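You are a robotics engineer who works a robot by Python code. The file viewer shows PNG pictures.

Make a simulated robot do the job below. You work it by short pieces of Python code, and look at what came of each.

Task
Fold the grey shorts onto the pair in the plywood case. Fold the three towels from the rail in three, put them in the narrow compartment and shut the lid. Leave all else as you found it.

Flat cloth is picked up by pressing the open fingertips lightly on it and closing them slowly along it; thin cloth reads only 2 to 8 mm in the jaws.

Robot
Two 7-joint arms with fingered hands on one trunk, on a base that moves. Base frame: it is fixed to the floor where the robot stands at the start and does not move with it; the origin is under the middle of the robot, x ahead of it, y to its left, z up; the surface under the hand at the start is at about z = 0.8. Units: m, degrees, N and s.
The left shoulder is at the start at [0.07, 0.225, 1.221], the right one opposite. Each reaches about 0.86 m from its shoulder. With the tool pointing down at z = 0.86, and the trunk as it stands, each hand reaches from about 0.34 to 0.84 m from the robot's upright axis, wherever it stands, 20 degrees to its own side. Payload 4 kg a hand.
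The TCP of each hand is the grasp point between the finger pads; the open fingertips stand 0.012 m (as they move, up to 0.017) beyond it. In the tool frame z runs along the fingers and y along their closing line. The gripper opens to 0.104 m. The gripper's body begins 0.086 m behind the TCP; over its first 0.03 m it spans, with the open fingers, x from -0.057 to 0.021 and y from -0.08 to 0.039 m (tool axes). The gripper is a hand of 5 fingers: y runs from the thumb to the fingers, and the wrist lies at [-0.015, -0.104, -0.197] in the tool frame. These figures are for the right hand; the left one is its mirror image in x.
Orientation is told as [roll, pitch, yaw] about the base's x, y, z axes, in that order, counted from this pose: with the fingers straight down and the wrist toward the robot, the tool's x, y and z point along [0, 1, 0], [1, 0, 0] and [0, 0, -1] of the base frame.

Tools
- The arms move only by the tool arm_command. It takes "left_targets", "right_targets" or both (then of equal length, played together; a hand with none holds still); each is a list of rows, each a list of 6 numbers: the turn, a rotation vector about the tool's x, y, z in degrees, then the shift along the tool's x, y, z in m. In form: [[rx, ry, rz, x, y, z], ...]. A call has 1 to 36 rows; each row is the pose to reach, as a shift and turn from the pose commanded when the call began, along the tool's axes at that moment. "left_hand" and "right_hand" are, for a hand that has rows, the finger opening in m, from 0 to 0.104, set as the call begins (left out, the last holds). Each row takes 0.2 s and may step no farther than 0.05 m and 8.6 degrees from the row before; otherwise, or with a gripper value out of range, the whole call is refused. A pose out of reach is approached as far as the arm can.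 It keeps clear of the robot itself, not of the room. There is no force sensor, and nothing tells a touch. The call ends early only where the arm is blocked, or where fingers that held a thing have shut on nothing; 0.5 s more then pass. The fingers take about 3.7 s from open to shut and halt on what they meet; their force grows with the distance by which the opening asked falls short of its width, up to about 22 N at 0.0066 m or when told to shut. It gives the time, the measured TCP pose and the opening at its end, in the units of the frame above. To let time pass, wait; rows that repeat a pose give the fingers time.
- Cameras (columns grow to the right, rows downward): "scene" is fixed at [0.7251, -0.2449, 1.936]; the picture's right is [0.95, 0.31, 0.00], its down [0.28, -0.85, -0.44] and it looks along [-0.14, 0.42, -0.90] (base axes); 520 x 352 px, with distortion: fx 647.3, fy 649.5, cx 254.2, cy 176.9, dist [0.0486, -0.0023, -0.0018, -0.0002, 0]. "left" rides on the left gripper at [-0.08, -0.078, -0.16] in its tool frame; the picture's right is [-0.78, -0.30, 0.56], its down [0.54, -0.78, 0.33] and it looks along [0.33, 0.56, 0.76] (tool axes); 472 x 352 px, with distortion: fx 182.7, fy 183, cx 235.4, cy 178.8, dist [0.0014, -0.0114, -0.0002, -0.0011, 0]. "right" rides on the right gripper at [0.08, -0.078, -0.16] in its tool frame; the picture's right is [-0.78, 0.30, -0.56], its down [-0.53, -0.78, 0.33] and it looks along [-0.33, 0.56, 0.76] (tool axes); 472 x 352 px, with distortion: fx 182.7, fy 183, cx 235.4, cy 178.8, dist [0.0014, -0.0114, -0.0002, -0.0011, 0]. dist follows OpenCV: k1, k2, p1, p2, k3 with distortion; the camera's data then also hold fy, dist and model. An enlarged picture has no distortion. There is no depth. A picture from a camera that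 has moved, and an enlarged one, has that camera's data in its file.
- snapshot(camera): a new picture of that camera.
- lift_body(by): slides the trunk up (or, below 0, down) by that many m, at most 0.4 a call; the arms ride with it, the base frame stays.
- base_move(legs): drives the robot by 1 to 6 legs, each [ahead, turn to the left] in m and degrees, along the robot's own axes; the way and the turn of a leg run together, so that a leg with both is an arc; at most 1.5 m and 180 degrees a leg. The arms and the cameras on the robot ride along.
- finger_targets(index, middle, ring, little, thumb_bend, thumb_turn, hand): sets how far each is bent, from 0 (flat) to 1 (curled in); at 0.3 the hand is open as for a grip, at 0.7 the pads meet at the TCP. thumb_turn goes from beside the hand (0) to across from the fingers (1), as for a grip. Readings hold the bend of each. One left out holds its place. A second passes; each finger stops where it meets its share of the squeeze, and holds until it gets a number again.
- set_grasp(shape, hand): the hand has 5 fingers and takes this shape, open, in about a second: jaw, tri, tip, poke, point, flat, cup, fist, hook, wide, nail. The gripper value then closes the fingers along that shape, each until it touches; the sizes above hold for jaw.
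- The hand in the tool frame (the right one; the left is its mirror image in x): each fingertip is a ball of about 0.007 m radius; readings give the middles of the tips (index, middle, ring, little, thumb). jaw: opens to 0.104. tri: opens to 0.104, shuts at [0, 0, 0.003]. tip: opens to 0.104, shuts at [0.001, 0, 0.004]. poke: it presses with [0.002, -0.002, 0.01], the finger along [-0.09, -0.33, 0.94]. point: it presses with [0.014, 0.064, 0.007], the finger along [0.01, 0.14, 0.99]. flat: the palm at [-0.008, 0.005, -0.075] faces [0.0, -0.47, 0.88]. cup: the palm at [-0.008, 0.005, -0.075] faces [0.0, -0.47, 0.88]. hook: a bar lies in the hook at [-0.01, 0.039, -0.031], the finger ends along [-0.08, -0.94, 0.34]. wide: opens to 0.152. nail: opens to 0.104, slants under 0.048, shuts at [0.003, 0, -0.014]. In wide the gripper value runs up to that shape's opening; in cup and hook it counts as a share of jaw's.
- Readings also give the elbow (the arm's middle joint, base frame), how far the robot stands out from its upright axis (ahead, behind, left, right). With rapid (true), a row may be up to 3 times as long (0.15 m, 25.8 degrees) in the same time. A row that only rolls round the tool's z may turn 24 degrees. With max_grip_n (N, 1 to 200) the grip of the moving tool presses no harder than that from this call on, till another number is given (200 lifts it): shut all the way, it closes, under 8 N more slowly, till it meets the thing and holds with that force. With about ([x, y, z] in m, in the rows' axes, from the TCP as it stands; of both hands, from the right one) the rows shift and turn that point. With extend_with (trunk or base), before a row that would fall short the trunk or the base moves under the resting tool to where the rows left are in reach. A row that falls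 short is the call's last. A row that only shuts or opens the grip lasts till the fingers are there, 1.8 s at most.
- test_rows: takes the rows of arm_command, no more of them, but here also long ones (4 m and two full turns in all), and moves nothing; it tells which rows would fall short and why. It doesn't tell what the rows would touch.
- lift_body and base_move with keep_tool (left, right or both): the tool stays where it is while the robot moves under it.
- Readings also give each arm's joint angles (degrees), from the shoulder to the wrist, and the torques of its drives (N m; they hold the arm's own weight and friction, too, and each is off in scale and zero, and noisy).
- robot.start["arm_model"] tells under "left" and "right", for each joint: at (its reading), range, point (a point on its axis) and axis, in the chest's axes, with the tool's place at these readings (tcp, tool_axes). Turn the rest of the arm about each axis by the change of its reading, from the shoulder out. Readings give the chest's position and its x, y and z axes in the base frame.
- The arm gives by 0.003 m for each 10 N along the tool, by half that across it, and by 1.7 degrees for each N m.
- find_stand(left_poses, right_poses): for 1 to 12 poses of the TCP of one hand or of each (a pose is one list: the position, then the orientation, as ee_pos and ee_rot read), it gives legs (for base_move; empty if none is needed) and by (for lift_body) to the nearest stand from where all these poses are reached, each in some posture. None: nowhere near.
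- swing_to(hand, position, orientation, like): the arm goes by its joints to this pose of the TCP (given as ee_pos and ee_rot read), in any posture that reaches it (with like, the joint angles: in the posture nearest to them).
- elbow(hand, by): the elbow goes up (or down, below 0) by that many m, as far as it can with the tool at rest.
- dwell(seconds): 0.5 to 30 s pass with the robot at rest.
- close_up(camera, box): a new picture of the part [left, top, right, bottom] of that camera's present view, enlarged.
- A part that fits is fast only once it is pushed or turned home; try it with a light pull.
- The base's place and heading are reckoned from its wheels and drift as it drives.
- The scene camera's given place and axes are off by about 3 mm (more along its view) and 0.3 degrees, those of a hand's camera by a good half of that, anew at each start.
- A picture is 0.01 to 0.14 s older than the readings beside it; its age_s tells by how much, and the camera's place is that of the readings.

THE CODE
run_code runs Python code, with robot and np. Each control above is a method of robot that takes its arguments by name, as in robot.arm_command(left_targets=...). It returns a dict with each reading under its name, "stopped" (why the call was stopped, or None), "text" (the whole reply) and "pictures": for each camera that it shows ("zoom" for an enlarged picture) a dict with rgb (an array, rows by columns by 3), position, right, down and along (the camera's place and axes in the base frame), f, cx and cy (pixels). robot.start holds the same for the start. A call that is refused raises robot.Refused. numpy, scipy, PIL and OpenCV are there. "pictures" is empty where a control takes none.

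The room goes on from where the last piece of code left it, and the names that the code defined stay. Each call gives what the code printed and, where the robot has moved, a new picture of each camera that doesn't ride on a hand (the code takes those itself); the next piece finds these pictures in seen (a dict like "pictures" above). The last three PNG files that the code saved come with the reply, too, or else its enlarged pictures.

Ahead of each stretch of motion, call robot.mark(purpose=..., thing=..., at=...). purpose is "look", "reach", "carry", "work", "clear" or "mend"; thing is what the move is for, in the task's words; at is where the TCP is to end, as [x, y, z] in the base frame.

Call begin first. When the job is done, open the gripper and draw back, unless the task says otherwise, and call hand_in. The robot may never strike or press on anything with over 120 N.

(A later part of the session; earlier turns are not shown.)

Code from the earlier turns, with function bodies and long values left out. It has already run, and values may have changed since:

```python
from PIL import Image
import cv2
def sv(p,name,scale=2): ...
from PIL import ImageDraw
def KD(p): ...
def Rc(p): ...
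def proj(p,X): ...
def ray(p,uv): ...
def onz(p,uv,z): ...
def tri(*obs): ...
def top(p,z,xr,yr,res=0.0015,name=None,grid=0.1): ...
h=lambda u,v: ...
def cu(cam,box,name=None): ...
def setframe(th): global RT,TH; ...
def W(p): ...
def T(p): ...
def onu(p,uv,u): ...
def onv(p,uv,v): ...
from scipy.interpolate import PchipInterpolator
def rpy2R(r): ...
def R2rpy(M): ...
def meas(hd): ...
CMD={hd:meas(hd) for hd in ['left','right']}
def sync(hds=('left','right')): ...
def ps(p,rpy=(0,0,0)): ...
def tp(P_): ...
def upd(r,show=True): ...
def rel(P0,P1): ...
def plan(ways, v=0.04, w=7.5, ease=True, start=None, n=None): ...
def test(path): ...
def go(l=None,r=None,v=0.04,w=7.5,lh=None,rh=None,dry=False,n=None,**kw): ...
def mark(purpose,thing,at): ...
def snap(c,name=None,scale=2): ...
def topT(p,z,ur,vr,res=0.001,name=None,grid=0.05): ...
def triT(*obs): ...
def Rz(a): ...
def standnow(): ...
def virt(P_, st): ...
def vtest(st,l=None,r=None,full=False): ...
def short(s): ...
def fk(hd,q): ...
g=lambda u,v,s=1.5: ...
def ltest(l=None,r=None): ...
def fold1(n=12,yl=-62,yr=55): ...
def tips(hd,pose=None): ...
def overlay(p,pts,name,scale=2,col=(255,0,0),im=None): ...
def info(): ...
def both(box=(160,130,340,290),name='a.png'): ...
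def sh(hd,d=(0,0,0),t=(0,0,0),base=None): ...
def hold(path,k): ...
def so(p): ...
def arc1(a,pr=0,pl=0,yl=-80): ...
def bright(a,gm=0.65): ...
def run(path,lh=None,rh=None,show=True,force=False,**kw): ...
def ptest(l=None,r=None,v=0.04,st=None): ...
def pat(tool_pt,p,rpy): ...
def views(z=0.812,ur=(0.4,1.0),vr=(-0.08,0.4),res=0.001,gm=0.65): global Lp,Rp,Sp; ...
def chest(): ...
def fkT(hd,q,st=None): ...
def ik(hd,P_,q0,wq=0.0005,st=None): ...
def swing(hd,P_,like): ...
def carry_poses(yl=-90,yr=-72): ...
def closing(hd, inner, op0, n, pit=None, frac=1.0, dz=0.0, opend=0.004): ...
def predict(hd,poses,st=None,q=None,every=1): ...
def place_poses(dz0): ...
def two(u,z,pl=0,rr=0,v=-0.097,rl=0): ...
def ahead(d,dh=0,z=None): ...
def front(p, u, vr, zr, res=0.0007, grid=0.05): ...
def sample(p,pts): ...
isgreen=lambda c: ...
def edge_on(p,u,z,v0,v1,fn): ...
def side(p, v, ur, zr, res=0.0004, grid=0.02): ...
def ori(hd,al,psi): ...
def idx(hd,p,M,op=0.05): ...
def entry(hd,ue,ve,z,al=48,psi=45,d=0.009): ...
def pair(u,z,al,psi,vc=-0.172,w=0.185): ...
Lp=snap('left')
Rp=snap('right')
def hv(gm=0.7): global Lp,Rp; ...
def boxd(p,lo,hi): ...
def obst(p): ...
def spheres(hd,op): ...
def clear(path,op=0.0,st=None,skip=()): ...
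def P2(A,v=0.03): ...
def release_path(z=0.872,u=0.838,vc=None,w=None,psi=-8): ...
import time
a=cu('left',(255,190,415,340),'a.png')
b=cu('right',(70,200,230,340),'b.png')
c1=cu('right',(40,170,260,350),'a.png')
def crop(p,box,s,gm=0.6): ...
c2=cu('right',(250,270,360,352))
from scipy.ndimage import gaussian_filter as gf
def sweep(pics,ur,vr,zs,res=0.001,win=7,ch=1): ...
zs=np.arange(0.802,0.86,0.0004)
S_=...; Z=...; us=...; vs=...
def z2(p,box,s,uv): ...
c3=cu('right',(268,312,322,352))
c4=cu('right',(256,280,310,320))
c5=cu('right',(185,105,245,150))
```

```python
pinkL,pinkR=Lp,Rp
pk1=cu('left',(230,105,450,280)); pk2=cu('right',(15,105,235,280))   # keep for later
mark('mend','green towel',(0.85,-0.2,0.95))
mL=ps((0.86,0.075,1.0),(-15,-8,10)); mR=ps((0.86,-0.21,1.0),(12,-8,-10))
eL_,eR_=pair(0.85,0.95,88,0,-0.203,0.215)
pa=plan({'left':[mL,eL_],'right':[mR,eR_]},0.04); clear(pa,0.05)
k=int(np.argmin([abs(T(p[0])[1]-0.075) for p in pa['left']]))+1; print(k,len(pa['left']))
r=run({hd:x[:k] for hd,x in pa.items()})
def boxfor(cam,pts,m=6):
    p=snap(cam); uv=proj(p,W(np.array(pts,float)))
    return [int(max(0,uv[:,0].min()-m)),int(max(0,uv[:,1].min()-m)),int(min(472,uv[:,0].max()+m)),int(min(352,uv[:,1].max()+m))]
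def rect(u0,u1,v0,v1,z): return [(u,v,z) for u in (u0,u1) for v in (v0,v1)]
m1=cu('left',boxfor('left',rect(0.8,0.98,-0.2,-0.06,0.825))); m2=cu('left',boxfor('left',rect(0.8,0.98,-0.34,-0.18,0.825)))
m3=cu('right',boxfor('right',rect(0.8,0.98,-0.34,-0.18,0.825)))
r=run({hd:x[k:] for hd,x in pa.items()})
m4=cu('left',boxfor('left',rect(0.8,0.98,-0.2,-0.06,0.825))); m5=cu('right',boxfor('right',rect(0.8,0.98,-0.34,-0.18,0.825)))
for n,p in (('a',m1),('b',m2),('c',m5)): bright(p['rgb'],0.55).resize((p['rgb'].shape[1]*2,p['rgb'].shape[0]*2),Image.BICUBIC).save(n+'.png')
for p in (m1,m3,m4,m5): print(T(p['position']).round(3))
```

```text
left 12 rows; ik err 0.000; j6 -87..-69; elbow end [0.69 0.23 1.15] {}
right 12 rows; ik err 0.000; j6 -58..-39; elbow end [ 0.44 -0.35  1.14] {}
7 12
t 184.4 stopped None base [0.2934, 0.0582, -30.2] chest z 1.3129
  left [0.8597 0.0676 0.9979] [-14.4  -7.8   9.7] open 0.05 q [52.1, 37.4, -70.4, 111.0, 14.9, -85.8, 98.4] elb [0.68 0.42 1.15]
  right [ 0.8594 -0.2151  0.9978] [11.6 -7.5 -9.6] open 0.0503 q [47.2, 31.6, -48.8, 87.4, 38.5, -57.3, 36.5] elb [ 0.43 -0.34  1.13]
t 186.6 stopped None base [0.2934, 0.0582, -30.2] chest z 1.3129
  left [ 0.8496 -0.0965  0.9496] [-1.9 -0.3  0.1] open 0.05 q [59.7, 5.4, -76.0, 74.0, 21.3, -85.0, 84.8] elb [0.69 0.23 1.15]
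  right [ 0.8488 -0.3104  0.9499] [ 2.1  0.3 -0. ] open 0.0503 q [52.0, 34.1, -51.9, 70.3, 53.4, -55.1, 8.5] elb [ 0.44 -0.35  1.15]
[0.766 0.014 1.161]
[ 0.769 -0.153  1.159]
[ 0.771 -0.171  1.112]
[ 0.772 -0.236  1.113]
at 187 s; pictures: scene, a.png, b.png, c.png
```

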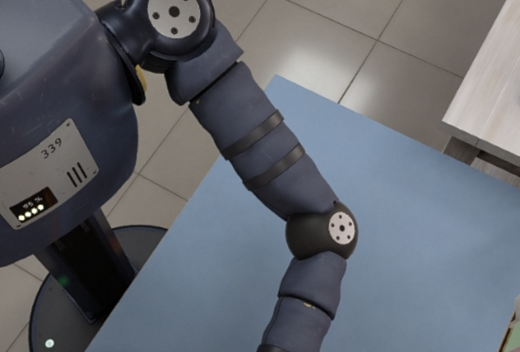

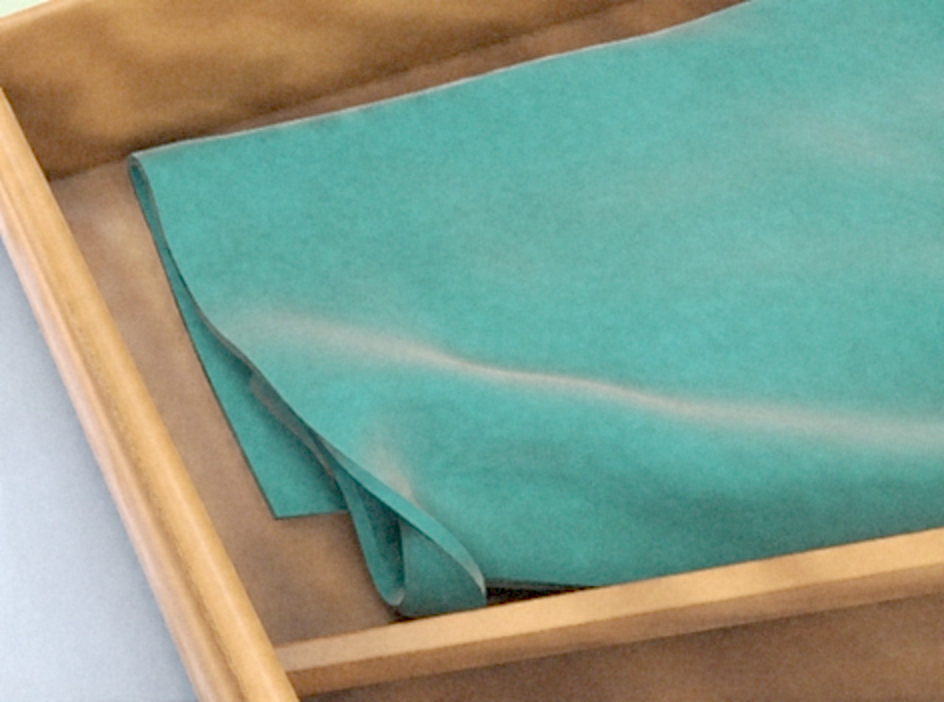

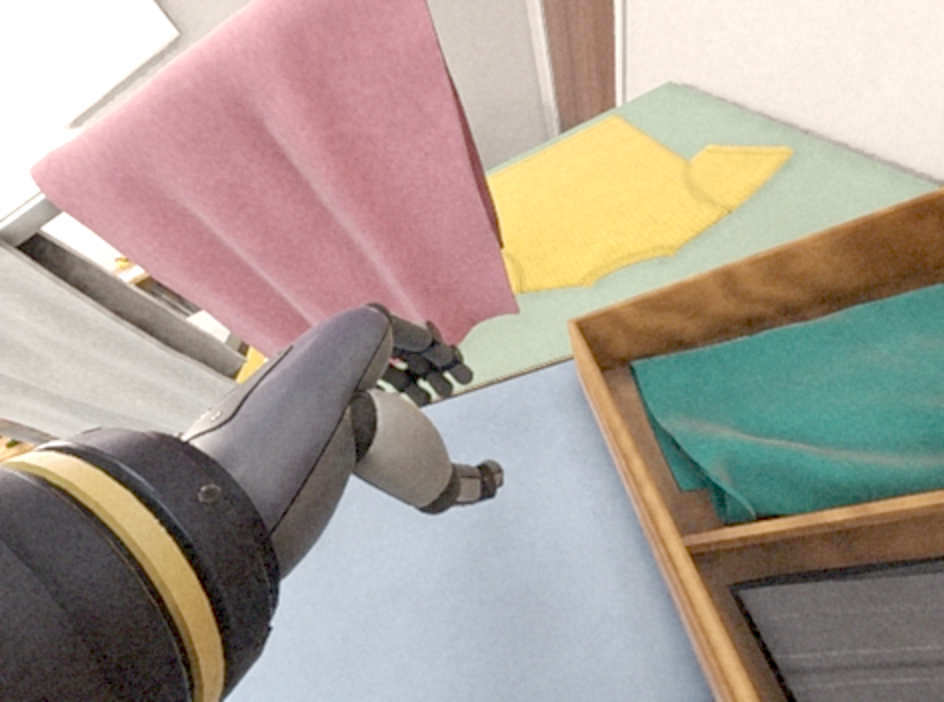

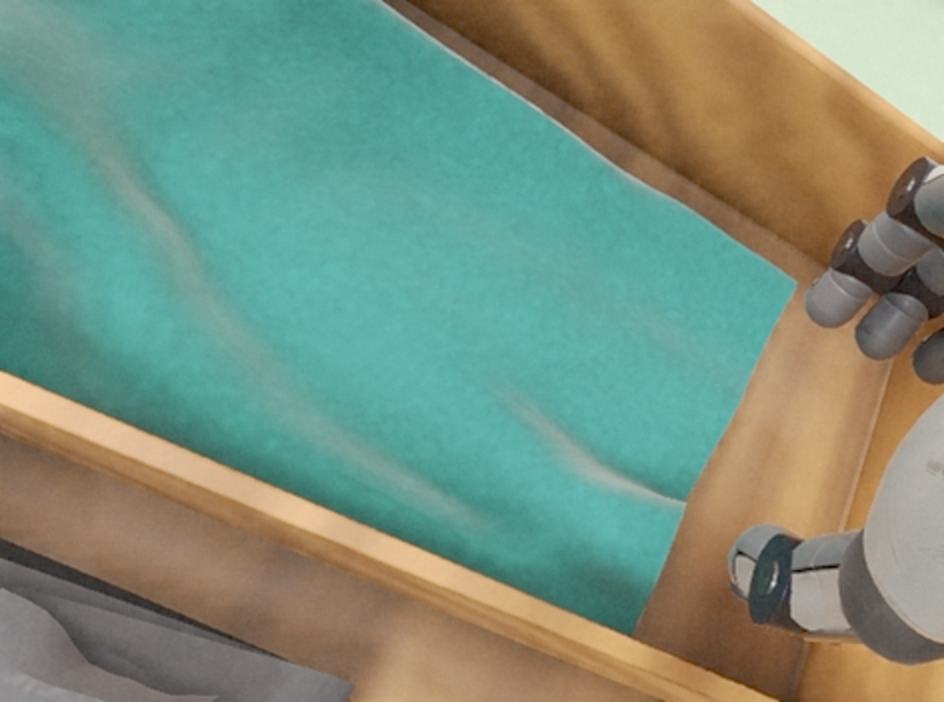

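```python
zs=np.arange(0.802,0.862,0.0005)
def show(pp,ur,vr,thr=0.4,res=0.0006,win=8,st=17):
    us,vs,Z,S_=sweep(pp,ur,vr,zs,res=res,win=win)
    print('     ',' '.join('%5.2f'%v for v in vs[8::st]))
    for i in range(8,len(us),st): print('%.3f'%us[i],' '.join('%5.0f'%((z-0.8)*1000) if s>thr else '    .' for z,s in zip(Z[i,8::st],S_[i,8::st])))
show([m1,m5],(0.805,0.97),(-0.29,-0.11))
show([m3,m5],(0.805,0.97),(-0.35,-0.16))
show([m1,m4],(0.805,0.97),(-0.22,-0.05))
Image.fromarray(np.hstack([np.array(bright(topT(p,0.825,(0.78,1.0),(-0.36,-0.04),res=0.0005),0.6)) for p in (m1,m5)])).save('t2.png')
bright(m1['rgb'][160:330,100:280],0.45).resize((900,850),Image.BICUBIC).save('a.png')
```

```text
-0.11 -0.13 -0.14 -0.15 -0.16 -0.17 -0.18 -0.19 -0.20 -0.21 -0.22 -0.23 -0.24 -0.25 -0.26 -0.27 -0.28 -0.29
0.965     .     .     .     .    20    19    19    18    18    22    24    23    21    13    12    14     .     .
0.955     .     .     .    17     .     .     .     .     .     .    36    35     .     .     .     .     .    10
0.945     .    15    15    15     .     .     .    15     .    17    49     .     .    17     .     .     .     .
0.935     .    14    13    14    14     .    14    14    14     .    14     .    15    15    14    15     .    15
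0.924    13    13    13    13    15    14    13    13    13    13    13    14    16    15     .    14    14     .
0.914    14    14     .    14    15    14    14     .     .     4    15    15    16    16     .    16    15     .
0.904     .    15    14     .    16    16    16     .    17     6     .    17    18     .     .    18     .     .
0.894     .     .     .    18    18    17    17    18    18    18    19    19    20    20    20     .     .     .
0.884     .     .     .    19    19    19    19    19    20    19    20    19    20    19    20     .     .     .
0.873     .     .     .     .    19    19    20    20    21    21    21    21    21     .     .     .     .     .
0.863     .     .    28    27     .     .    20    20    20    21    21    21    21     .     .     .     .     .
0.853    39     .    51     .    26     .    20    19    19    19    19    20     .     .     .     .     .     .
0.843     .    38     .    54     .     .     .    20    19    19    19     .     .     .     .     .     .     .
0.833     .    27     .     .    36    58     .     .     .     .     .     .     .     .     .     .     .     .
0.822     .     .     .     .    35    36    36    35     .     .     .     .     .     .     .     .     .     .
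0.812     .     .     .    23    29    35    35     2     2     2     .     .     .     .     .     .     .     .
      -0.16 -0.17 -0.19 -0.20 -0.21 -0.22 -0.23 -0.24 -0.25 -0.26 -0.27 -0.28 -0.29 -0.30 -0.31 -0.32 -0.33 -0.34 -0.35
0.965    24    23    23    23    22    22    21    19    18    17    14    20    21    20    19    19    16     .     .
0.955    15    15     .    15     .    33    33    29     .     9     .     .    32    31    29    29     .     .    19
0.945    15    15    14    16    15    15    15    15    14    15    15    15    14    15    15    19     .     .     .
0.935    14    14    15    12    15    14    14    14    15    15    13    15    16    15    12    20     .     .     .
0.924    14    12    13    12    12    12    13    15    14    15    13    12    13    12    12     .     .    61     .
0.914    13    13    11    12    14    13    13    14    16     .     .     .     .     .     .     .     .     .     .
0.904    15    15    14    16    15    15    16    17    18     .     .     .     .     .     .     .     .     .     .
0.894    16    17    16    17    17    17    17    18     .     .     .     .     .     .     .     .     .     .     .
0.884    17    18    18    18    18    19    18    19     .     .     .     .     .     .     .     .     .     .     .
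0.873    18    19    19    19    20    20    19    19     .     .     .     .     .     .     .     .     .     .     .
0.863    19    20    19    19    21    21    20    20     .     .     .     .     .     .     .     .     .     .     .
0.853    20    19    19    18    18    18    19    21    23     .     .     .     .     .    21    19     .     .     .
0.843    31    23    20    19    18    19    19    20    22    25    29     .     .     .     .     .     .     .    33
0.833    34    33     .     .    21    20    19    19    20    24    30    35    39    42    36    51    46     .    26
0.822    35    35    34    31    29    29    28    27    30    30    30    33    39    42    39    49    45     .     .
0.812    33    33    36    33    33    30    30    61    61    61    35    35     2     2     2     2     2     2     2
      -0.05 -0.07 -0.08 -0.09 -0.10 -0.11 -0.12 -0.13 -0.14 -0.15 -0.16 -0.17 -0.18 -0.19 -0.20 -0.21 -0.22
0.965     .     .    25    40    39    37    32    31    28    27    27    26    26    26    25    25    25
0.955     5     .    23    51    52    50    47    45    41    39    37    36    36    36    36    38    38
0.945     5    17    18    18    61    61    61    16    17    16    17     .    17    17    19    52    51
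0.935     .    16    17    16    15    15    16    15    15     .    17     .    17    17    16    16    15
0.924     .    38    17    17    15    15    15    15    15    16    17    15    15     .    15    16    16
0.914     .    33    18     .    16    16    17    16    16    17    17    16    16    15    16     .    17
0.904     2     .     .     .    18     .    18    18    17    18    18    17    17    19    19    19    19
0.894     .     .     .     .     .     .     .    19    18    20    20    19    18    20    20    20    19
0.884     .    18     .     .     .     .     .    21    20    21    21    21    21    21    22    21    21
0.873    61    18    40     .     .     .     .     .    22    21    21    21    21    22    23    23    22
0.863    60    17    44     .    47    45     .    30    29    25    22    22    22    22    23    23    22
0.853     .     8    47     .    47    42    41    61     .    31    29     .    22    22    21    21    21
0.843    48     5    46     .     .    34     .     .     .     .     .     .    23    22    21    21    21
0.833     .     .    46    45     .     .    29    30    32     .    38    37     .     .     .     .    19
0.822     .     .    20    45     .     .     .    26     .    33    37    37    37     .     .     .     .
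0.812     .     .    20     2     .    25     2    37    27    27    29    35    35     .     2     .     .
at 187 s; pictures: t2.png, a.png
```

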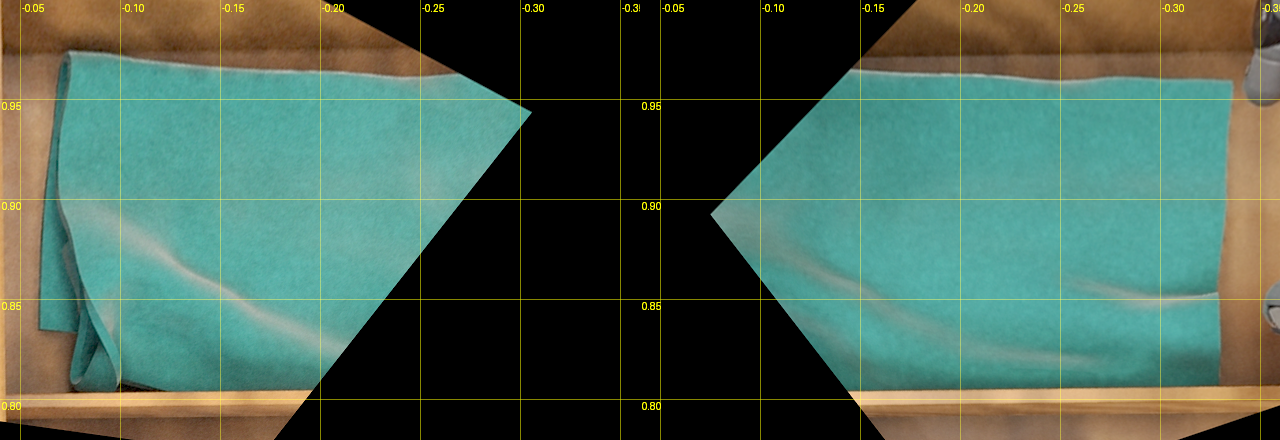

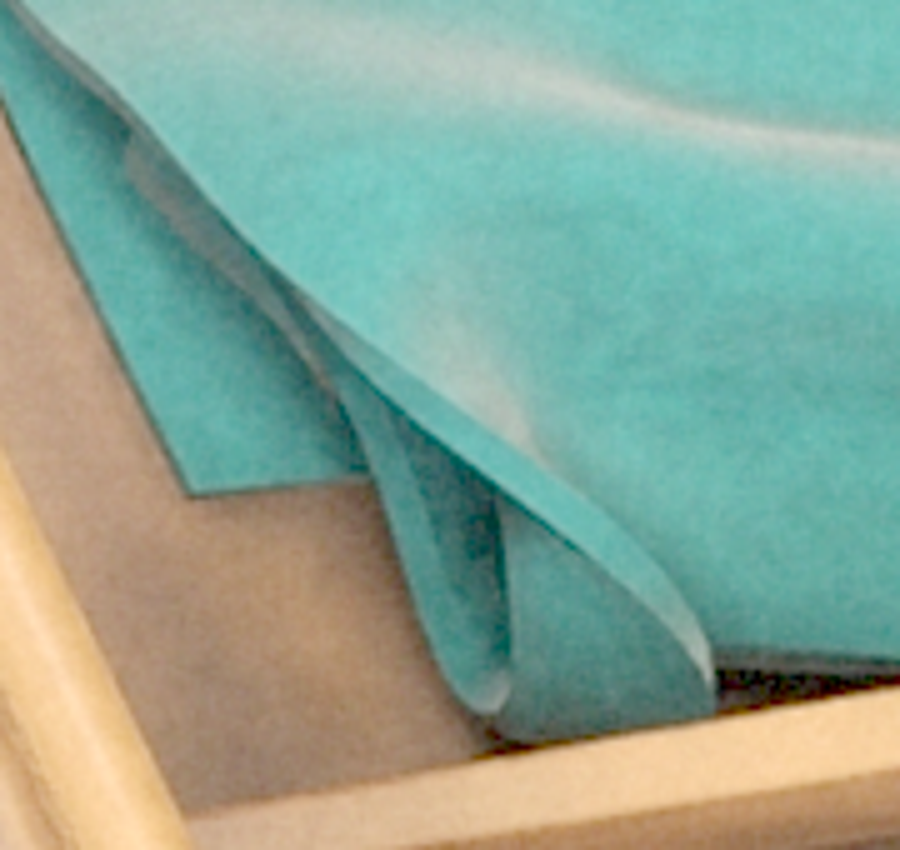

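```python
for psi in (-5,-10,-14):
  for u in (0.845,0.85):
    A=[pair(u+0.004,0.89,88,psi,-0.203,0.205),pair(u,0.836,88,psi,-0.203,0.205)]
    print(psi,u,ltest([a_[0] for a_ in A],[a_[1] for a_ in A])); clear(P2(A,0.02),0.04)
```

```text
-5 0.845 OK
left 7 rows; ik err 0.000; j6 -84..-69; elbow end [0.66 0.21 1.12] {'hand left wall': (0.013, 6, 15), 'hand divider': (-0.012, 6, 18), 'hand table': (0.022, 6, 4)}
right 7 rows; ik err 0.000; j6 -54..-46; elbow end [ 0.46 -0.31  1.12] {'hand divider': (-0.012, 6, 18), 'hand table': (0.022, 6, 4)}
-5 0.85 OK
left 7 rows; ik err 0.000; j6 -83..-69; elbow end [0.66 0.2  1.12] {'hand left wall': (0.013, 6, 15), 'hand divider': (-0.007, 6, 18), 'hand table': (0.022, 6, 4)}
right 7 rows; ik err 0.000; j6 -54..-45; elbow end [ 0.46 -0.31  1.12] {'hand divider': (-0.007, 6, 18), 'hand table': (0.022, 6, 4)}
-10 0.845 OK
left 7 rows; ik err 0.000; j6 -84..-69; elbow end [0.66 0.2  1.12] {'hand left wall': (0.013, 6, 15), 'hand divider': (-0.008, 6, 18), 'hand table': (0.02, 6, 4)}
right 7 rows; ik err 0.000; j6 -57..-50; elbow end [ 0.48 -0.3   1.13] {'hand divider': (-0.008, 6, 18), 'hand table': (0.02, 6, 4)}
-10 0.85 OK
left 7 rows; ik err 0.000; j6 -83..-68; elbow end [0.66 0.2  1.12] {'hand left wall': (0.013, 6, 15), 'hand divider': (-0.003, 6, 18), 'hand table': (0.02, 6, 4)}
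right 7 rows; ik err 0.000; j6 -57..-50; elbow end [ 0.48 -0.29  1.13] {'hand divider': (-0.003, 6, 18), 'hand table': (0.02, 6, 4)}
-14 0.845 OK
left 7 rows; ik err 0.000; j6 -83..-69; elbow end [0.66 0.19 1.13] {'hand left wall': (0.013, 6, 15), 'hand divider': (-0.005, 6, 18), 'hand table': (0.018, 6, 4)}
right 7 rows; ik err 0.000; j6 -60..-53; elbow end [ 0.5  -0.29  1.14] {'hand divider': (-0.005, 6, 18), 'hand table': (0.018, 6, 4)}
-14 0.85 OK
left 7 rows; ik err 0.000; j6 -83..-68; elbow end [0.66 0.19 1.13] {'hand left wall': (0.013, 6, 15), 'hand divider': (0.0, 6, 18), 'hand table': (0.018, 6, 4)}
right 7 rows; ik err 0.000; j6 -59..-53; elbow end [ 0.5  -0.28  1.14] {'hand divider': (0.0, 6, 18), 'hand table': (0.018, 6, 4)}
at 187 s; pictures: scene
```

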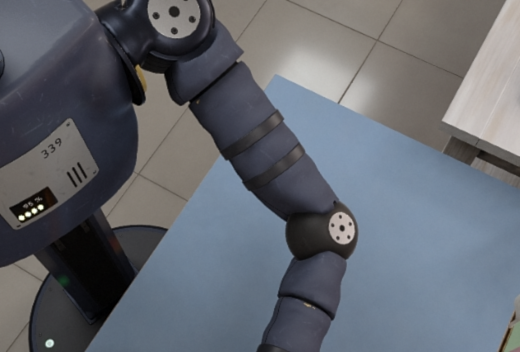

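```python
A=[pair(0.864,0.89,88,-7,-0.204,0.198),pair(0.862,0.831,88,-7,-0.204,0.198)]
pa=P2(A,[0.03,0.015]); clear(pa,0.045)
mark('mend','green towel',(0.862,-0.204,0.831))
r=run(pa,lh=0.045,rh=0.045); info(); hv()
```

```text
left 8 rows; ik err 0.000; j6 -82..-65; elbow end [0.65 0.19 1.13] {'hand left wall': (0.017, 6, 15), 'hand divider': (0.006, 7, 18), 'hand table': (0.016, 7, 4)}
right 8 rows; ik err 0.000; j6 -54..-46; elbow end [ 0.49 -0.29  1.13] {'hand divider': (0.006, 7, 18), 'hand table': (0.016, 7, 4)}
t 188.7 stopped None base [0.2934, 0.0582, -30.2] chest z 1.3129
  left [ 0.8618 -0.106   0.8311] [-1.9  6.7 -0. ] open 0.0449 q [57.8, -3.5, -84.7, 45.1, 30.3, -63.5, 82.4] elb [0.66 0.18 1.14]
  right [ 0.8614 -0.3029  0.8323] [ 2.   7.1 -0. ] open 0.0456 q [52.4, 19.2, -53.6, 39.7, 56.6, -46.0, -6.1] elb [ 0.49 -0.29  1.13]
left tips z [0.8245 0.8238 0.8267 0.8381 0.8317] bend [0.53, 0.53, 0.53, 0.52, 0.52, 1.0] tq [16.02, -3.36, 4.21, 2.27, -0.38, 0.07, -0.06] dz [-0.0004 -0.0009  0.0001]
right tips z [0.8252 0.8248 0.8275 0.8384 0.8332] bend [0.53, 0.53, 0.53, 0.52, 0.51, 1.0] tq [15.97, 1.02, 2.98, 3.38, -0.01, 0.59, 0.08] dz [-0.0006  0.0002  0.0013]
at 189 s; pictures: scene, left.png, right.png
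```

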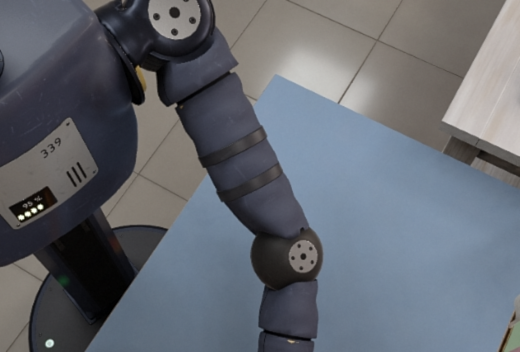

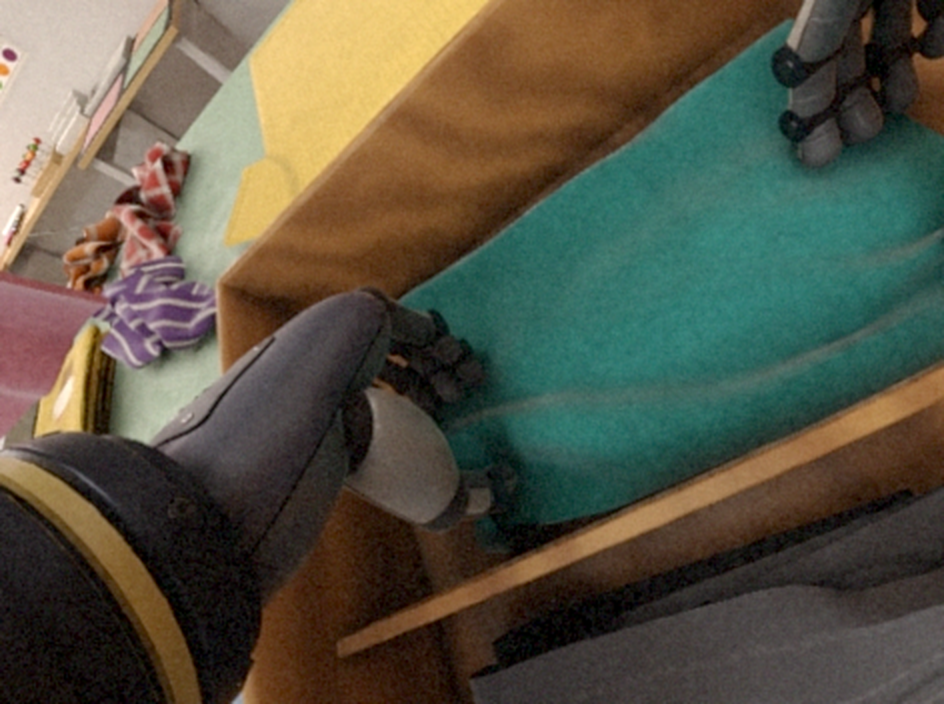

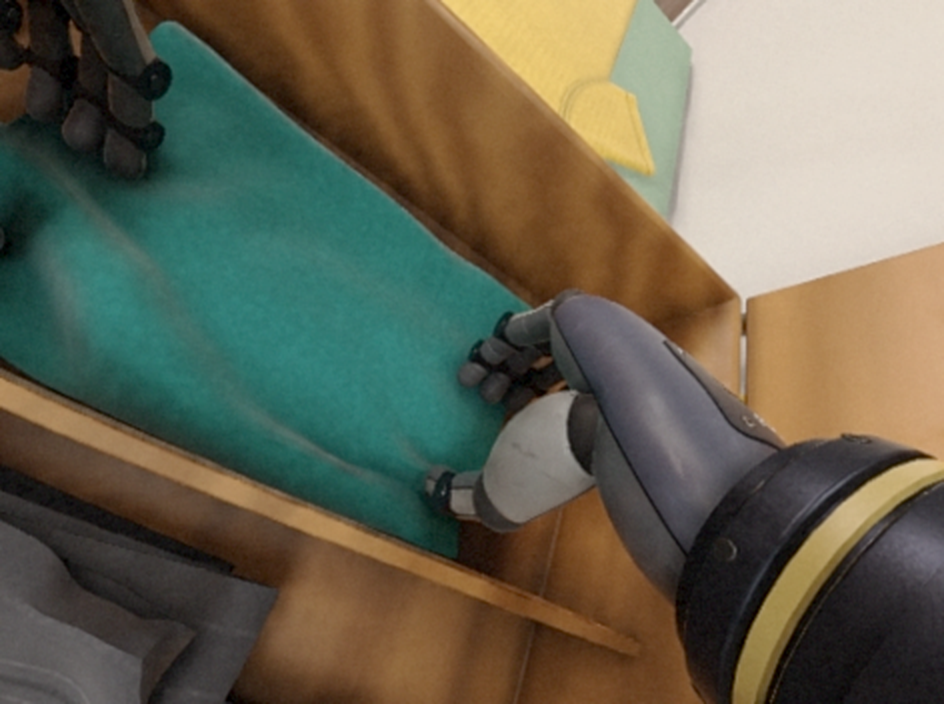

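```python
p0={hd:CMD[hd] for hd in CMD}
pa={hd:[sh(hd,(0,0,-0.003*min(1,k/5))) for k in range(1,11)] for hd in ('left','right')}
r=run(pa,lh=0,rh=0); info()
A=[pair(0.868,0.87,88,0,-0.204,0.2),pair(0.885,0.95,86,8,-0.204,0.204)]
r=run(P2(A,[0.015,0.025])); hv()
```

```text
t 193.2 stopped None base [0.2934, 0.0582, -30.2] chest z 1.3128
  left [ 0.8619 -0.1051  0.8289] [-1.9  6.8 -0. ] open 0.0 q [57.6, -3.7, -84.6, 44.5, 30.3, -63.1, 82.2] elb [0.66 0.18 1.14]
  right [ 0.8606 -0.3029  0.8301] [ 2.   7.1 -0. ] open 0.0 q [52.3, 19.0, -53.6, 39.1, 56.7, -45.8, -6.5] elb [ 0.49 -0.29  1.13]
left tips z [0.8239 0.8229 0.8275 0.8394 0.8266] bend [0.68, 0.7, 0.72, 0.72, 0.68, 1.0] tq [15.73, -4.01, 4.07, 2.8, -0.43, 0.31, -0.01] dz [-0.0001 -0.      0.0009]
right tips z [0.8249 0.8243 0.8277 0.8404 0.8279] bend [0.68, 0.7, 0.72, 0.72, 0.7, 1.0] tq [14.5, 0.98, 2.47, 3.09, -0.05, 0.44, 0.05] dz [-0.0014  0.0004  0.0021]
t 195.3 stopped None base [0.2934, 0.0582, -30.2] chest z 1.3125
  left [ 0.8851 -0.1031  0.9498] [-4.  -8.   0.8] open 0.0 q [65.2, 5.4, -86.1, 70.0, 20.7, -77.8, 93.3] elb [0.7  0.23 1.18]
  right [ 0.8845 -0.3059  0.9493] [ 4.2 -7.5 -0.7] open 0.0 q [51.4, 31.2, -50.5, 65.3, 53.6, -45.4, 6.4] elb [ 0.44 -0.34  1.14]
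at 196 s; pictures: scene, left.png, right.png
```

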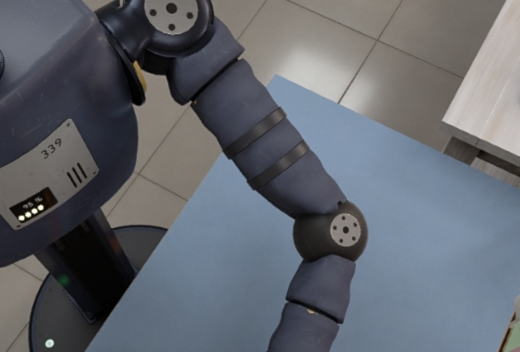

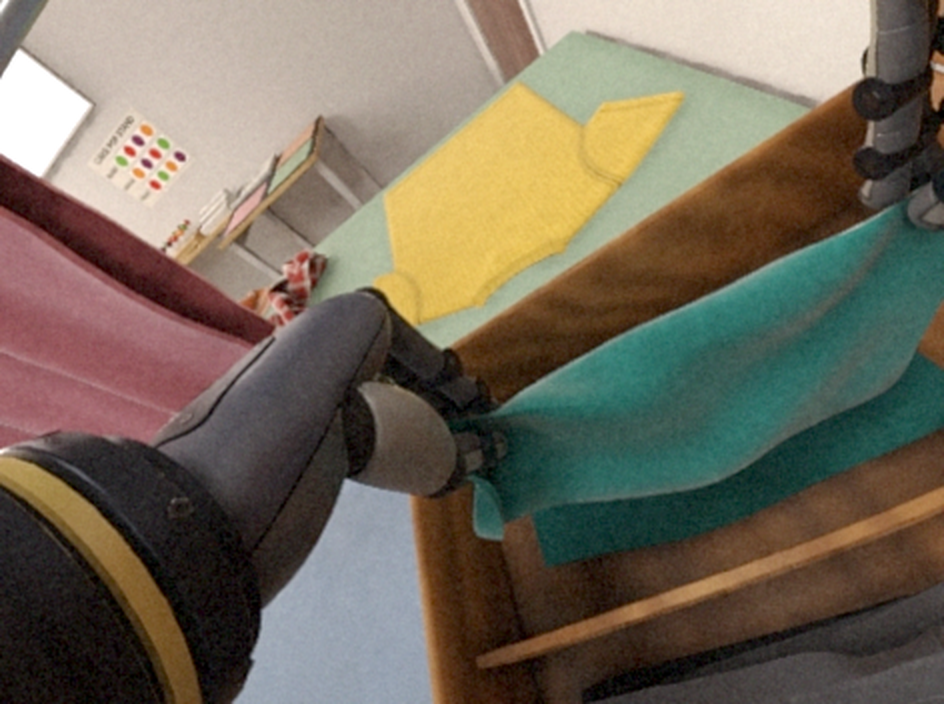

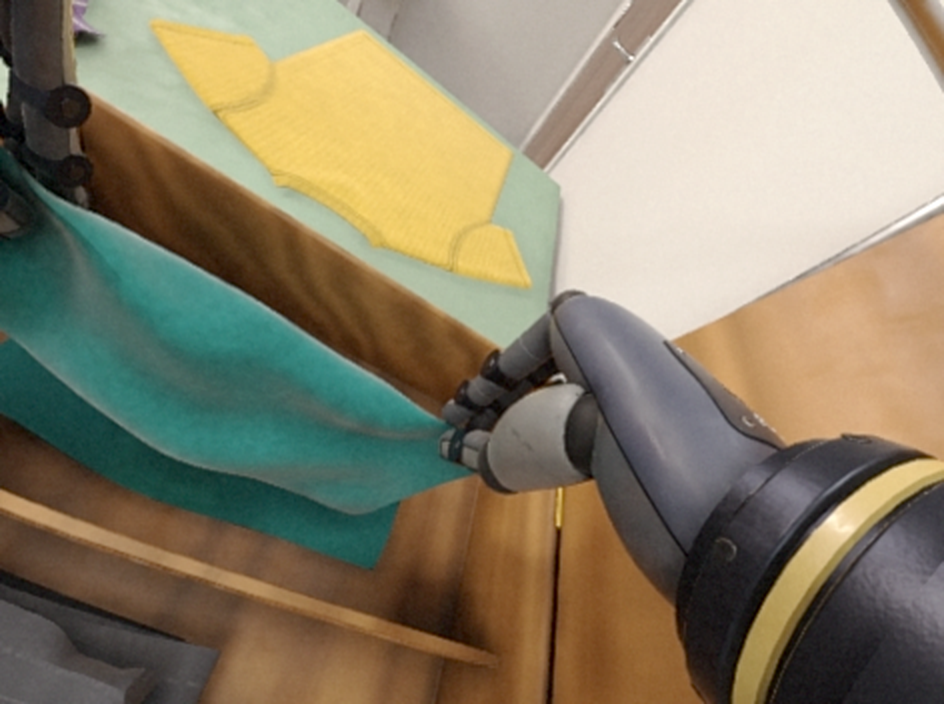

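```python
VT=0.18
A=[pair(0.885,1.06,82,15,-0.204,0.204),pair(0.87,1.17,76,30,-0.17,0.204),pair(0.86,1.185,76,32,-0.02,0.204),pair(0.865,1.165,76,30,0.15,0.204),pair(0.87,1.07,80,22,VT,0.204),
   pair(0.845,1.02,82,18,VT,0.204),pair(0.77,0.95,85,10,VT,0.204),pair(0.70,0.895,88,4,VT,0.204),pair(0.665,0.855,88,0,VT,0.204)]
pa=P2(A,[0.035,0.035,0.035,0.035,0.03,0.025,0.025,0.025,0.02]); clear(pa,0.0)
print(ptest([a_[0] for a_ in A],[a_[1] for a_ in A]))
predict('left',[a_[0] for a_ in A]); predict('right',[a_[1] for a_ in A]); 
```

```text
left 33 rows; ik err 0.000; j6 -102..-60; elbow end [0.58 0.57 1.21] {}
right 33 rows; ik err 0.000; j6 -80..-46; elbow end [ 0.4  -0.21  1.02] {'arm lid': (0.015, 5, 9)}
OK
   l [ 0.89 -0.1   1.06] elb [0.72 0.25 1.21] wr [ 0.73 -0.06  1.22] [ 72.  10. -83.  84.  20. -87.  95.] e0.000
   l [ 0.87 -0.07  1.17] elb [0.73 0.28 1.24] wr [ 0.68 -0.02  1.28] [  77.   16.  -81.  103.   11. -100.  101.] e0.000
   l [0.86 0.08 1.18] elb [0.71 0.43 1.25] wr [0.67 0.12 1.29] [ 76.  42. -79. 128.  12. -99. 100.] e0.000
   l [0.87 0.25 1.17] elb [0.58 0.59 1.29] wr [0.68 0.3  1.28] [ 72.  80. -80. 138.  15. -71. 100.] e0.001
   l [0.87 0.28 1.07] elb [0.57 0.6  1.28] wr [0.7  0.32 1.21] [ 65.  81. -86. 130.  11. -61. 100.] e0.000
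   l [0.85 0.28 1.02] elb [0.58 0.59 1.27] wr [0.68 0.32 1.17] [ 61.  79. -90. 130.   7. -61. 102.] e0.000
   l [0.77 0.28 0.95] elb [0.58 0.59 1.26] wr [0.63 0.31 1.12] [ 53.  77. -96. 133.   2. -66. 106.] e0.000
   l [0.7  0.28 0.9 ] elb [0.58 0.58 1.23] wr [0.58 0.3  1.08] [  46.   73. -101.  134.   -4.  -72.  111.] e0.000
   l [0.67 0.28 0.86] elb [0.59 0.57 1.21] wr [0.56 0.3  1.05] [  41.   70. -104.  131.   -7.  -71.  114.] e0.000
   r [ 0.89 -0.31  1.06] elb [ 0.43 -0.37  1.16] wr [ 0.73 -0.34  1.22] [ 54.  37. -45.  78.  56. -50.  12.] e0.000
   r [ 0.87 -0.27  1.17] elb [ 0.4  -0.38  1.16] wr [ 0.68 -0.32  1.28] [ 50.  41. -36.  97.  48. -48.  28.] e0.000
   r [ 0.86 -0.12  1.19] elb [ 0.45 -0.32  1.12] wr [ 0.67 -0.16  1.29] [ 48.  26. -40. 110.  23. -64.  46.] e0.001
   r [0.87 0.05 1.17] elb [ 0.52 -0.2   1.11] wr [0.68 0.   1.28] [ 50.   3. -53. 104.   3. -74.  56.] e0.000
   r [0.87 0.08 1.07] elb [ 0.51 -0.18  1.09] wr [0.7  0.04 1.21] [ 46.   0. -59.  94.   2. -70.  55.] e0.000
   r [0.85 0.08 1.02] elb [ 0.49 -0.18  1.08] wr [0.68 0.04 1.17] [ 43.   2. -61.  94.   1. -71.  55.] e0.000
   r [0.77 0.08 0.95] elb [ 0.45 -0.19  1.05] wr [0.63 0.05 1.12] [ 35.   6. -66. 101.   0. -76.  56.] e0.000
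   r [0.7  0.08 0.89] elb [ 0.41 -0.2   1.03] wr [0.58 0.06 1.08] [ 28.   9. -71. 105.  -3. -80.  58.] e0.000
   r [0.67 0.08 0.86] elb [ 0.39 -0.2   1.02] wr [0.56 0.06 1.05] [ 25.  11. -74. 104.  -4. -79.  60.] e0.000
at 196 s; pictures: scene
```

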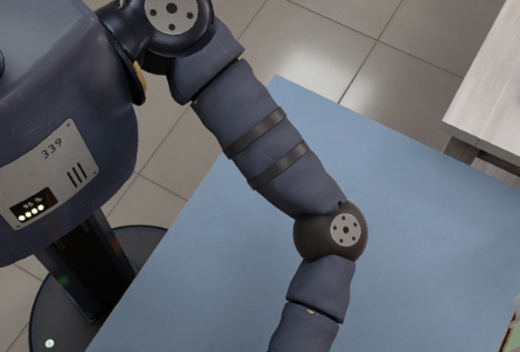

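```python
A[0]=pair(0.885,1.06,84,15,-0.18,0.204); A[1]=pair(0.872,1.17,78,30,-0.14,0.204)
pa=P2(A,[0.035,0.035,0.035,0.035,0.03,0.025,0.025,0.025,0.02]); clear(pa,0.0)
mark('mend','green towel',(0.665,VT,0.855))
r=run(pa); views(z=0.805,ur=(0.55,1.0),vr=(0.0,0.4),res=0.001); Image.open('top.png').save('top.png')
```

```text
left 32 rows; ik err 0.000; j6 -102..-60; elbow end [0.58 0.57 1.21] {}
right 32 rows; ik err 0.000; j6 -80..-46; elbow end [ 0.4  -0.21  1.02] {'arm lid': (0.024, 4, 7)}
t 202.6 stopped None base [0.2934, 0.0582, -30.2] chest z 1.3128
  left [0.6645 0.2808 0.854 ] [-2.2 -0.2 -0. ] open 0.0 q [38.2, 69.4, -100.9, 131.2, -8.0, -71.4, 113.6] elb [0.58 0.57 1.2 ]
  right [0.6647 0.0789 0.855 ] [ 2.   0.1 -0.2] open 0.0 q [26.7, 11.2, -75.9, 103.7, -2.5, -78.9, 62.4] elb [ 0.4  -0.21  1.02]
at 203 s; pictures: scene, left.png, right.png, top.png
```

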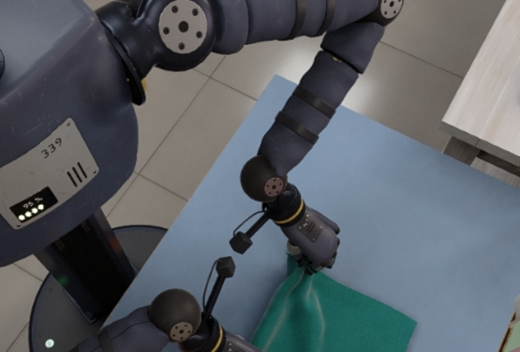

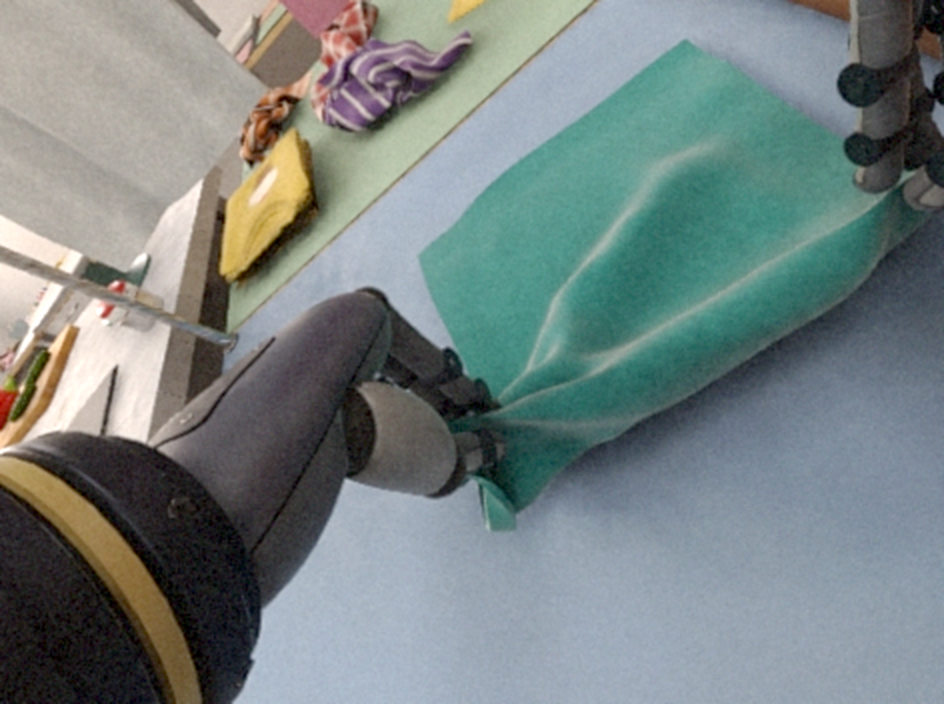

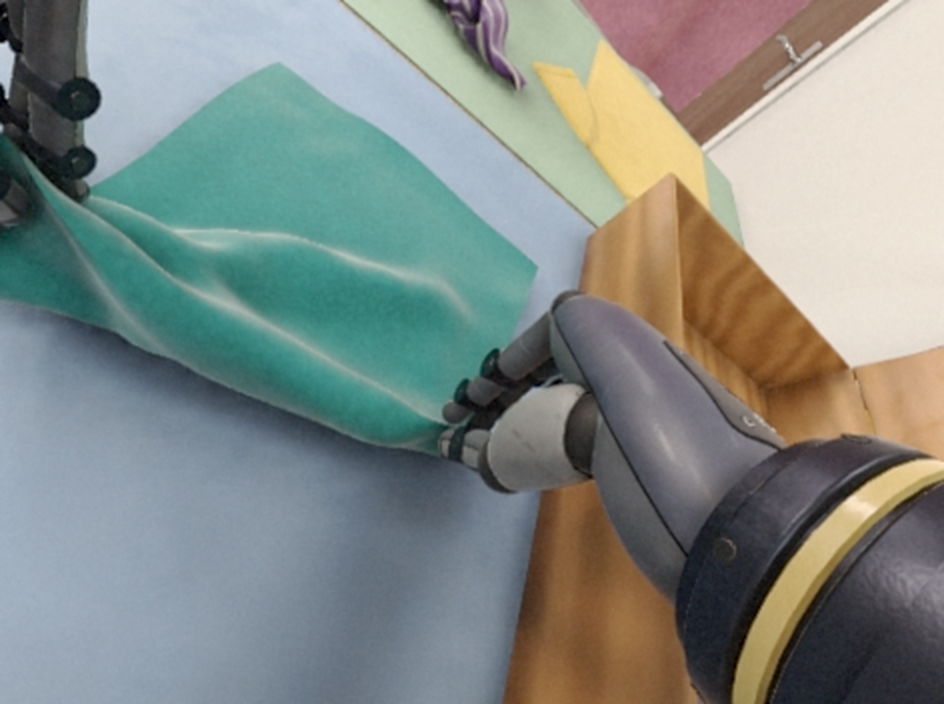

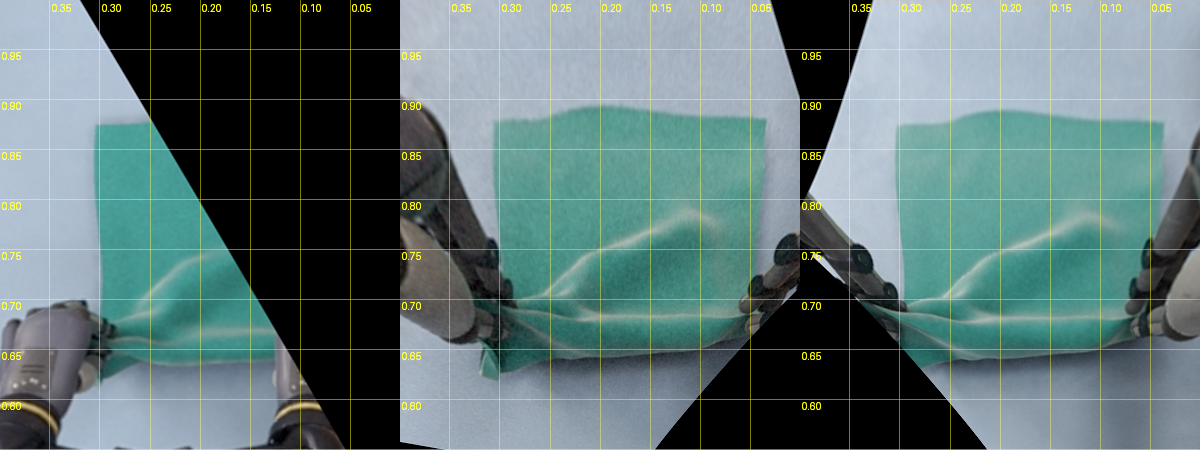

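```python
def simlay(way,Lf=0.415,Lg=0.02,mu=0.6,mu0=0.5,floor=0.805,speed=0.13,tail=0.025,walls=(0.80,0.986),ang=None,snaps=None):
    way=np.array(way,float); l=0.0104; n=int(round(Lf/l)); l=Lf/n
    x=np.c_[np.full(n+1,way[0,0]),way[0,1]-l*np.arange(n+1)]; v=np.zeros_like(x)
    seg=np.linalg.norm(np.diff(way,axis=0),axis=1); ts=np.r_[0,np.cumsum(seg)]/speed; f=PchipInterpolator(ts,way)
    dt=4e-4; ks=2.5e6; B=9.81/l*Lg**3; kc=2e5; th=0.006; steps=int((ts[-1]+0.3)/dt); P=f(np.minimum(np.arange(steps)*dt,ts[-1])); out=[]; nxt=1
    I,J=np.meshgrid(np.arange(n+1),np.arange(n),indexing='ij'); far=(J-I>1)|(I-J>2)
    for k in range(steps):
        x[0]=P[k]; v[0]=0
        d=x[1:]-x[:-1]; L=np.hypot(d[:,0],d[:,1]); t=d/L[:,None]; F=np.zeros_like(x); F[:,1]-=9.81
        fs=(ks*(L-l)+150*((v[1:]-v[:-1])*t).sum(1))[:,None]*t; F[:-1]+=fs; F[1:]-=fs
        a=np.arctan2(t[:-1,0]*t[1:,1]-t[:-1,1]*t[1:,0],(t[:-1]*t[1:]).sum(1)); nn=np.c_[-t[:,1],t[:,0]]/L[:,None]; M=(B/l*a)[:,None]
        F[:-2]-=M*nn[:-1]; F[1:-1]+=M*(nn[:-1]+nn[1:]); F[2:]-=M*nn[1:]
        N=kc*np.maximum(floor+th/2-x[:,1],0); F[:,1]+=N-200*v[:,1]*(N>0); F[:,0]-=mu0*N*v[:,0]/np.maximum(abs(v[:,0]),0.004+mu0*N*dt)
        if walls:
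            F[:,0]+=kc*np.maximum(walls[0]+th/2-x[:,0],0)*(x[:,1]<0.885)*(x[:,0]>walls[0]-0.004)-kc*np.maximum(x[:,0]-walls[1]+th/2,0)*(x[:,1]<0.907)*(x[:,0]<walls[1]+0.004)
        if k%25==0:
            m=(x[:-1]+x[1:])/2; c=(np.hypot(x[:,None,0]-m[None,:,0],x[:,None,1]-m[None,:,1])<0.016)&far; ci,cj=I[c],J[c]
        if len(ci):
            r_=x[ci]-x[cj]; s=(r_*t[cj]).sum(1)/L[cj]; sc=np.clip(s,0,1); q=r_-d[cj]*sc[:,None]; dd=np.hypot(q[:,0],q[:,1]); on=(dd<th)&(s>-0.1)&(s<1.1)
            if on.any():
                i,j,sc,nq=ci[on],cj[on],sc[on][:,None],q[on]/dd[on][:,None]; Nn=0.5*kc*(th-dd[on]); vr=v[i]-v[j]*(1-sc)-v[j+1]*sc; vn=(vr*nq).sum(1); vt=vr-vn[:,None]*nq
                fc=nq*(Nn-40*vn)[:,None]-vt*(mu*Nn/np.maximum(np.hypot(vt[:,0],vt[:,1]),0.004+4*mu*Nn*dt))[:,None]
                np.add.at(F,i,fc); np.add.at(F,j,-fc*(1-sc)); np.add.at(F,j+1,-fc*sc)
        v+=dt*(F-6*v); x+=dt*v
        if nxt<len(ts)-1 and k*dt>=ts[nxt]: out.append(x.copy()); nxt+=1
    out.append(x.copy()); return out
def drawlay(outs,name='sim.png'):
    im=Image.new('RGB',(400*len(outs),520),'white'); d=ImageDraw.Draw(im)
    for k,out in enumerate(outs):
        f=lambda p:(400*k+(p[0]-0.76)*1500,510-(p[1]-0.80)*1500)
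        d.line([f((0.8,0.885)),f((0.8,0.805)),f((0.986,0.805)),f((0.986,0.907))],fill='brown',width=2)
        for i,x in enumerate(out): d.line([f(p) for p in x],fill='green' if i==len(out)-1 else (150,150,200),width=3 if i==len(out)-1 else 1)
        x=out[-1]; du=np.sign(np.diff(x[:,0])); tr=[(round(x[i+1,0],3),round(1-(i+1)/(len(x)-1),2)) for i in range(len(du)-1) if du[i]!=du[i+1]]
        print('end',x[-1].round(3),'turns',tr)
    im.save(name)
t0=time.time()
way=[(0.975,1.25),(0.972,1.225),(0.90,1.15),(0.825,1.075),(0.90,1.0),(0.975,0.93),(0.915,0.87),(0.86,0.835)]
outs=[simlay(way,Lg=0.02),simlay(way,Lg=0.033)]
drawlay(outs); print(time.time()-t0)
```

```text
end [0.979 0.808] turns [(np.float64(0.952), 0.75), (np.float64(0.816), 0.4)]
end [0.982 0.808] turns [(np.float64(0.944), 0.78), (np.float64(0.817), 0.43)]
2.9611902236938477
at 203 s; pictures: sim.png
```

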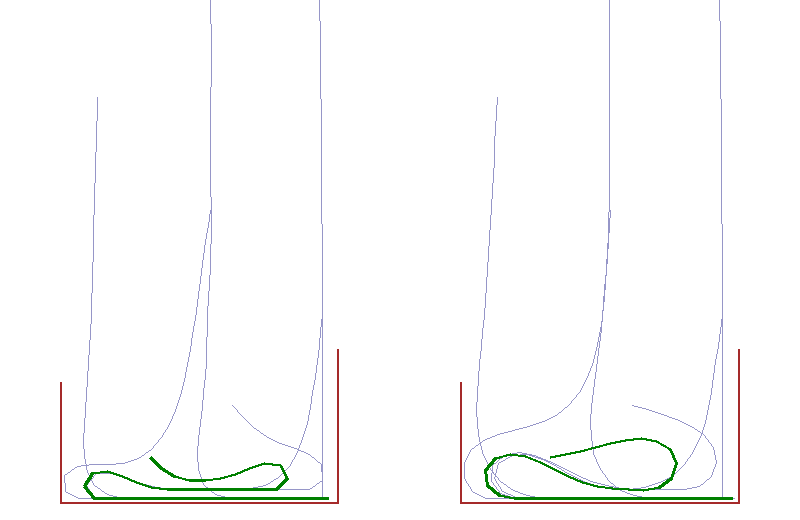

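```python
ways=[[(0.975,1.25),(0.972,1.225),(0.91,1.16),(0.845,1.097),(0.912,1.02),(0.98,0.925),(0.925,0.87),(0.865,0.838)],
[(0.975,1.25),(0.972,1.225),(0.91,1.16),(0.84,1.092),(0.912,1.015),(0.98,0.915),(0.925,0.865),(0.865,0.838)],
[(0.965,1.25),(0.962,1.225),(0.90,1.16),(0.835,1.097),(0.905,1.02),(0.975,0.92),(0.92,0.865),(0.862,0.838)]]
drawlay([simlay(w_,Lg=0.02) for w_ in ways],'sim.png'); drawlay([simlay(w_,Lg=0.03,mu0=0.3) for w_ in ways],'sim2.png')
print(triT((Lp,h(418,257)),(Rp,h(279,63))),triT((Lp,h(686,39)),(Rp,h(538,268))))
```

```text
end [0.976 0.808] turns [(np.float64(0.959), 0.75), (np.float64(0.821), 0.38)]
end [0.976 0.808] turns [(np.float64(0.957), 0.75), (np.float64(0.819), 0.4)]
end [0.966 0.808] turns [(np.float64(0.955), 0.75), (np.float64(0.813), 0.38)]
end [0.98  0.808] turns [(np.float64(0.952), 0.78), (np.float64(0.819), 0.4)]
end [0.98  0.808] turns [(np.float64(0.948), 0.78), (np.float64(0.817), 0.43)]
end [0.98  0.808] turns [(np.float64(0.949), 0.78), (np.float64(0.817), 0.4)]
(array([0.8915, 0.3115, 0.7925]), [array([0.3, 0.3]), array([ 0.2, -0.5])]) (array([0.8728, 0.0376, 0.8087]), [array([0.3, 0.6]), array([ 0.3, -0.5])])
at 203 s; pictures: sim.png, sim2.png
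```

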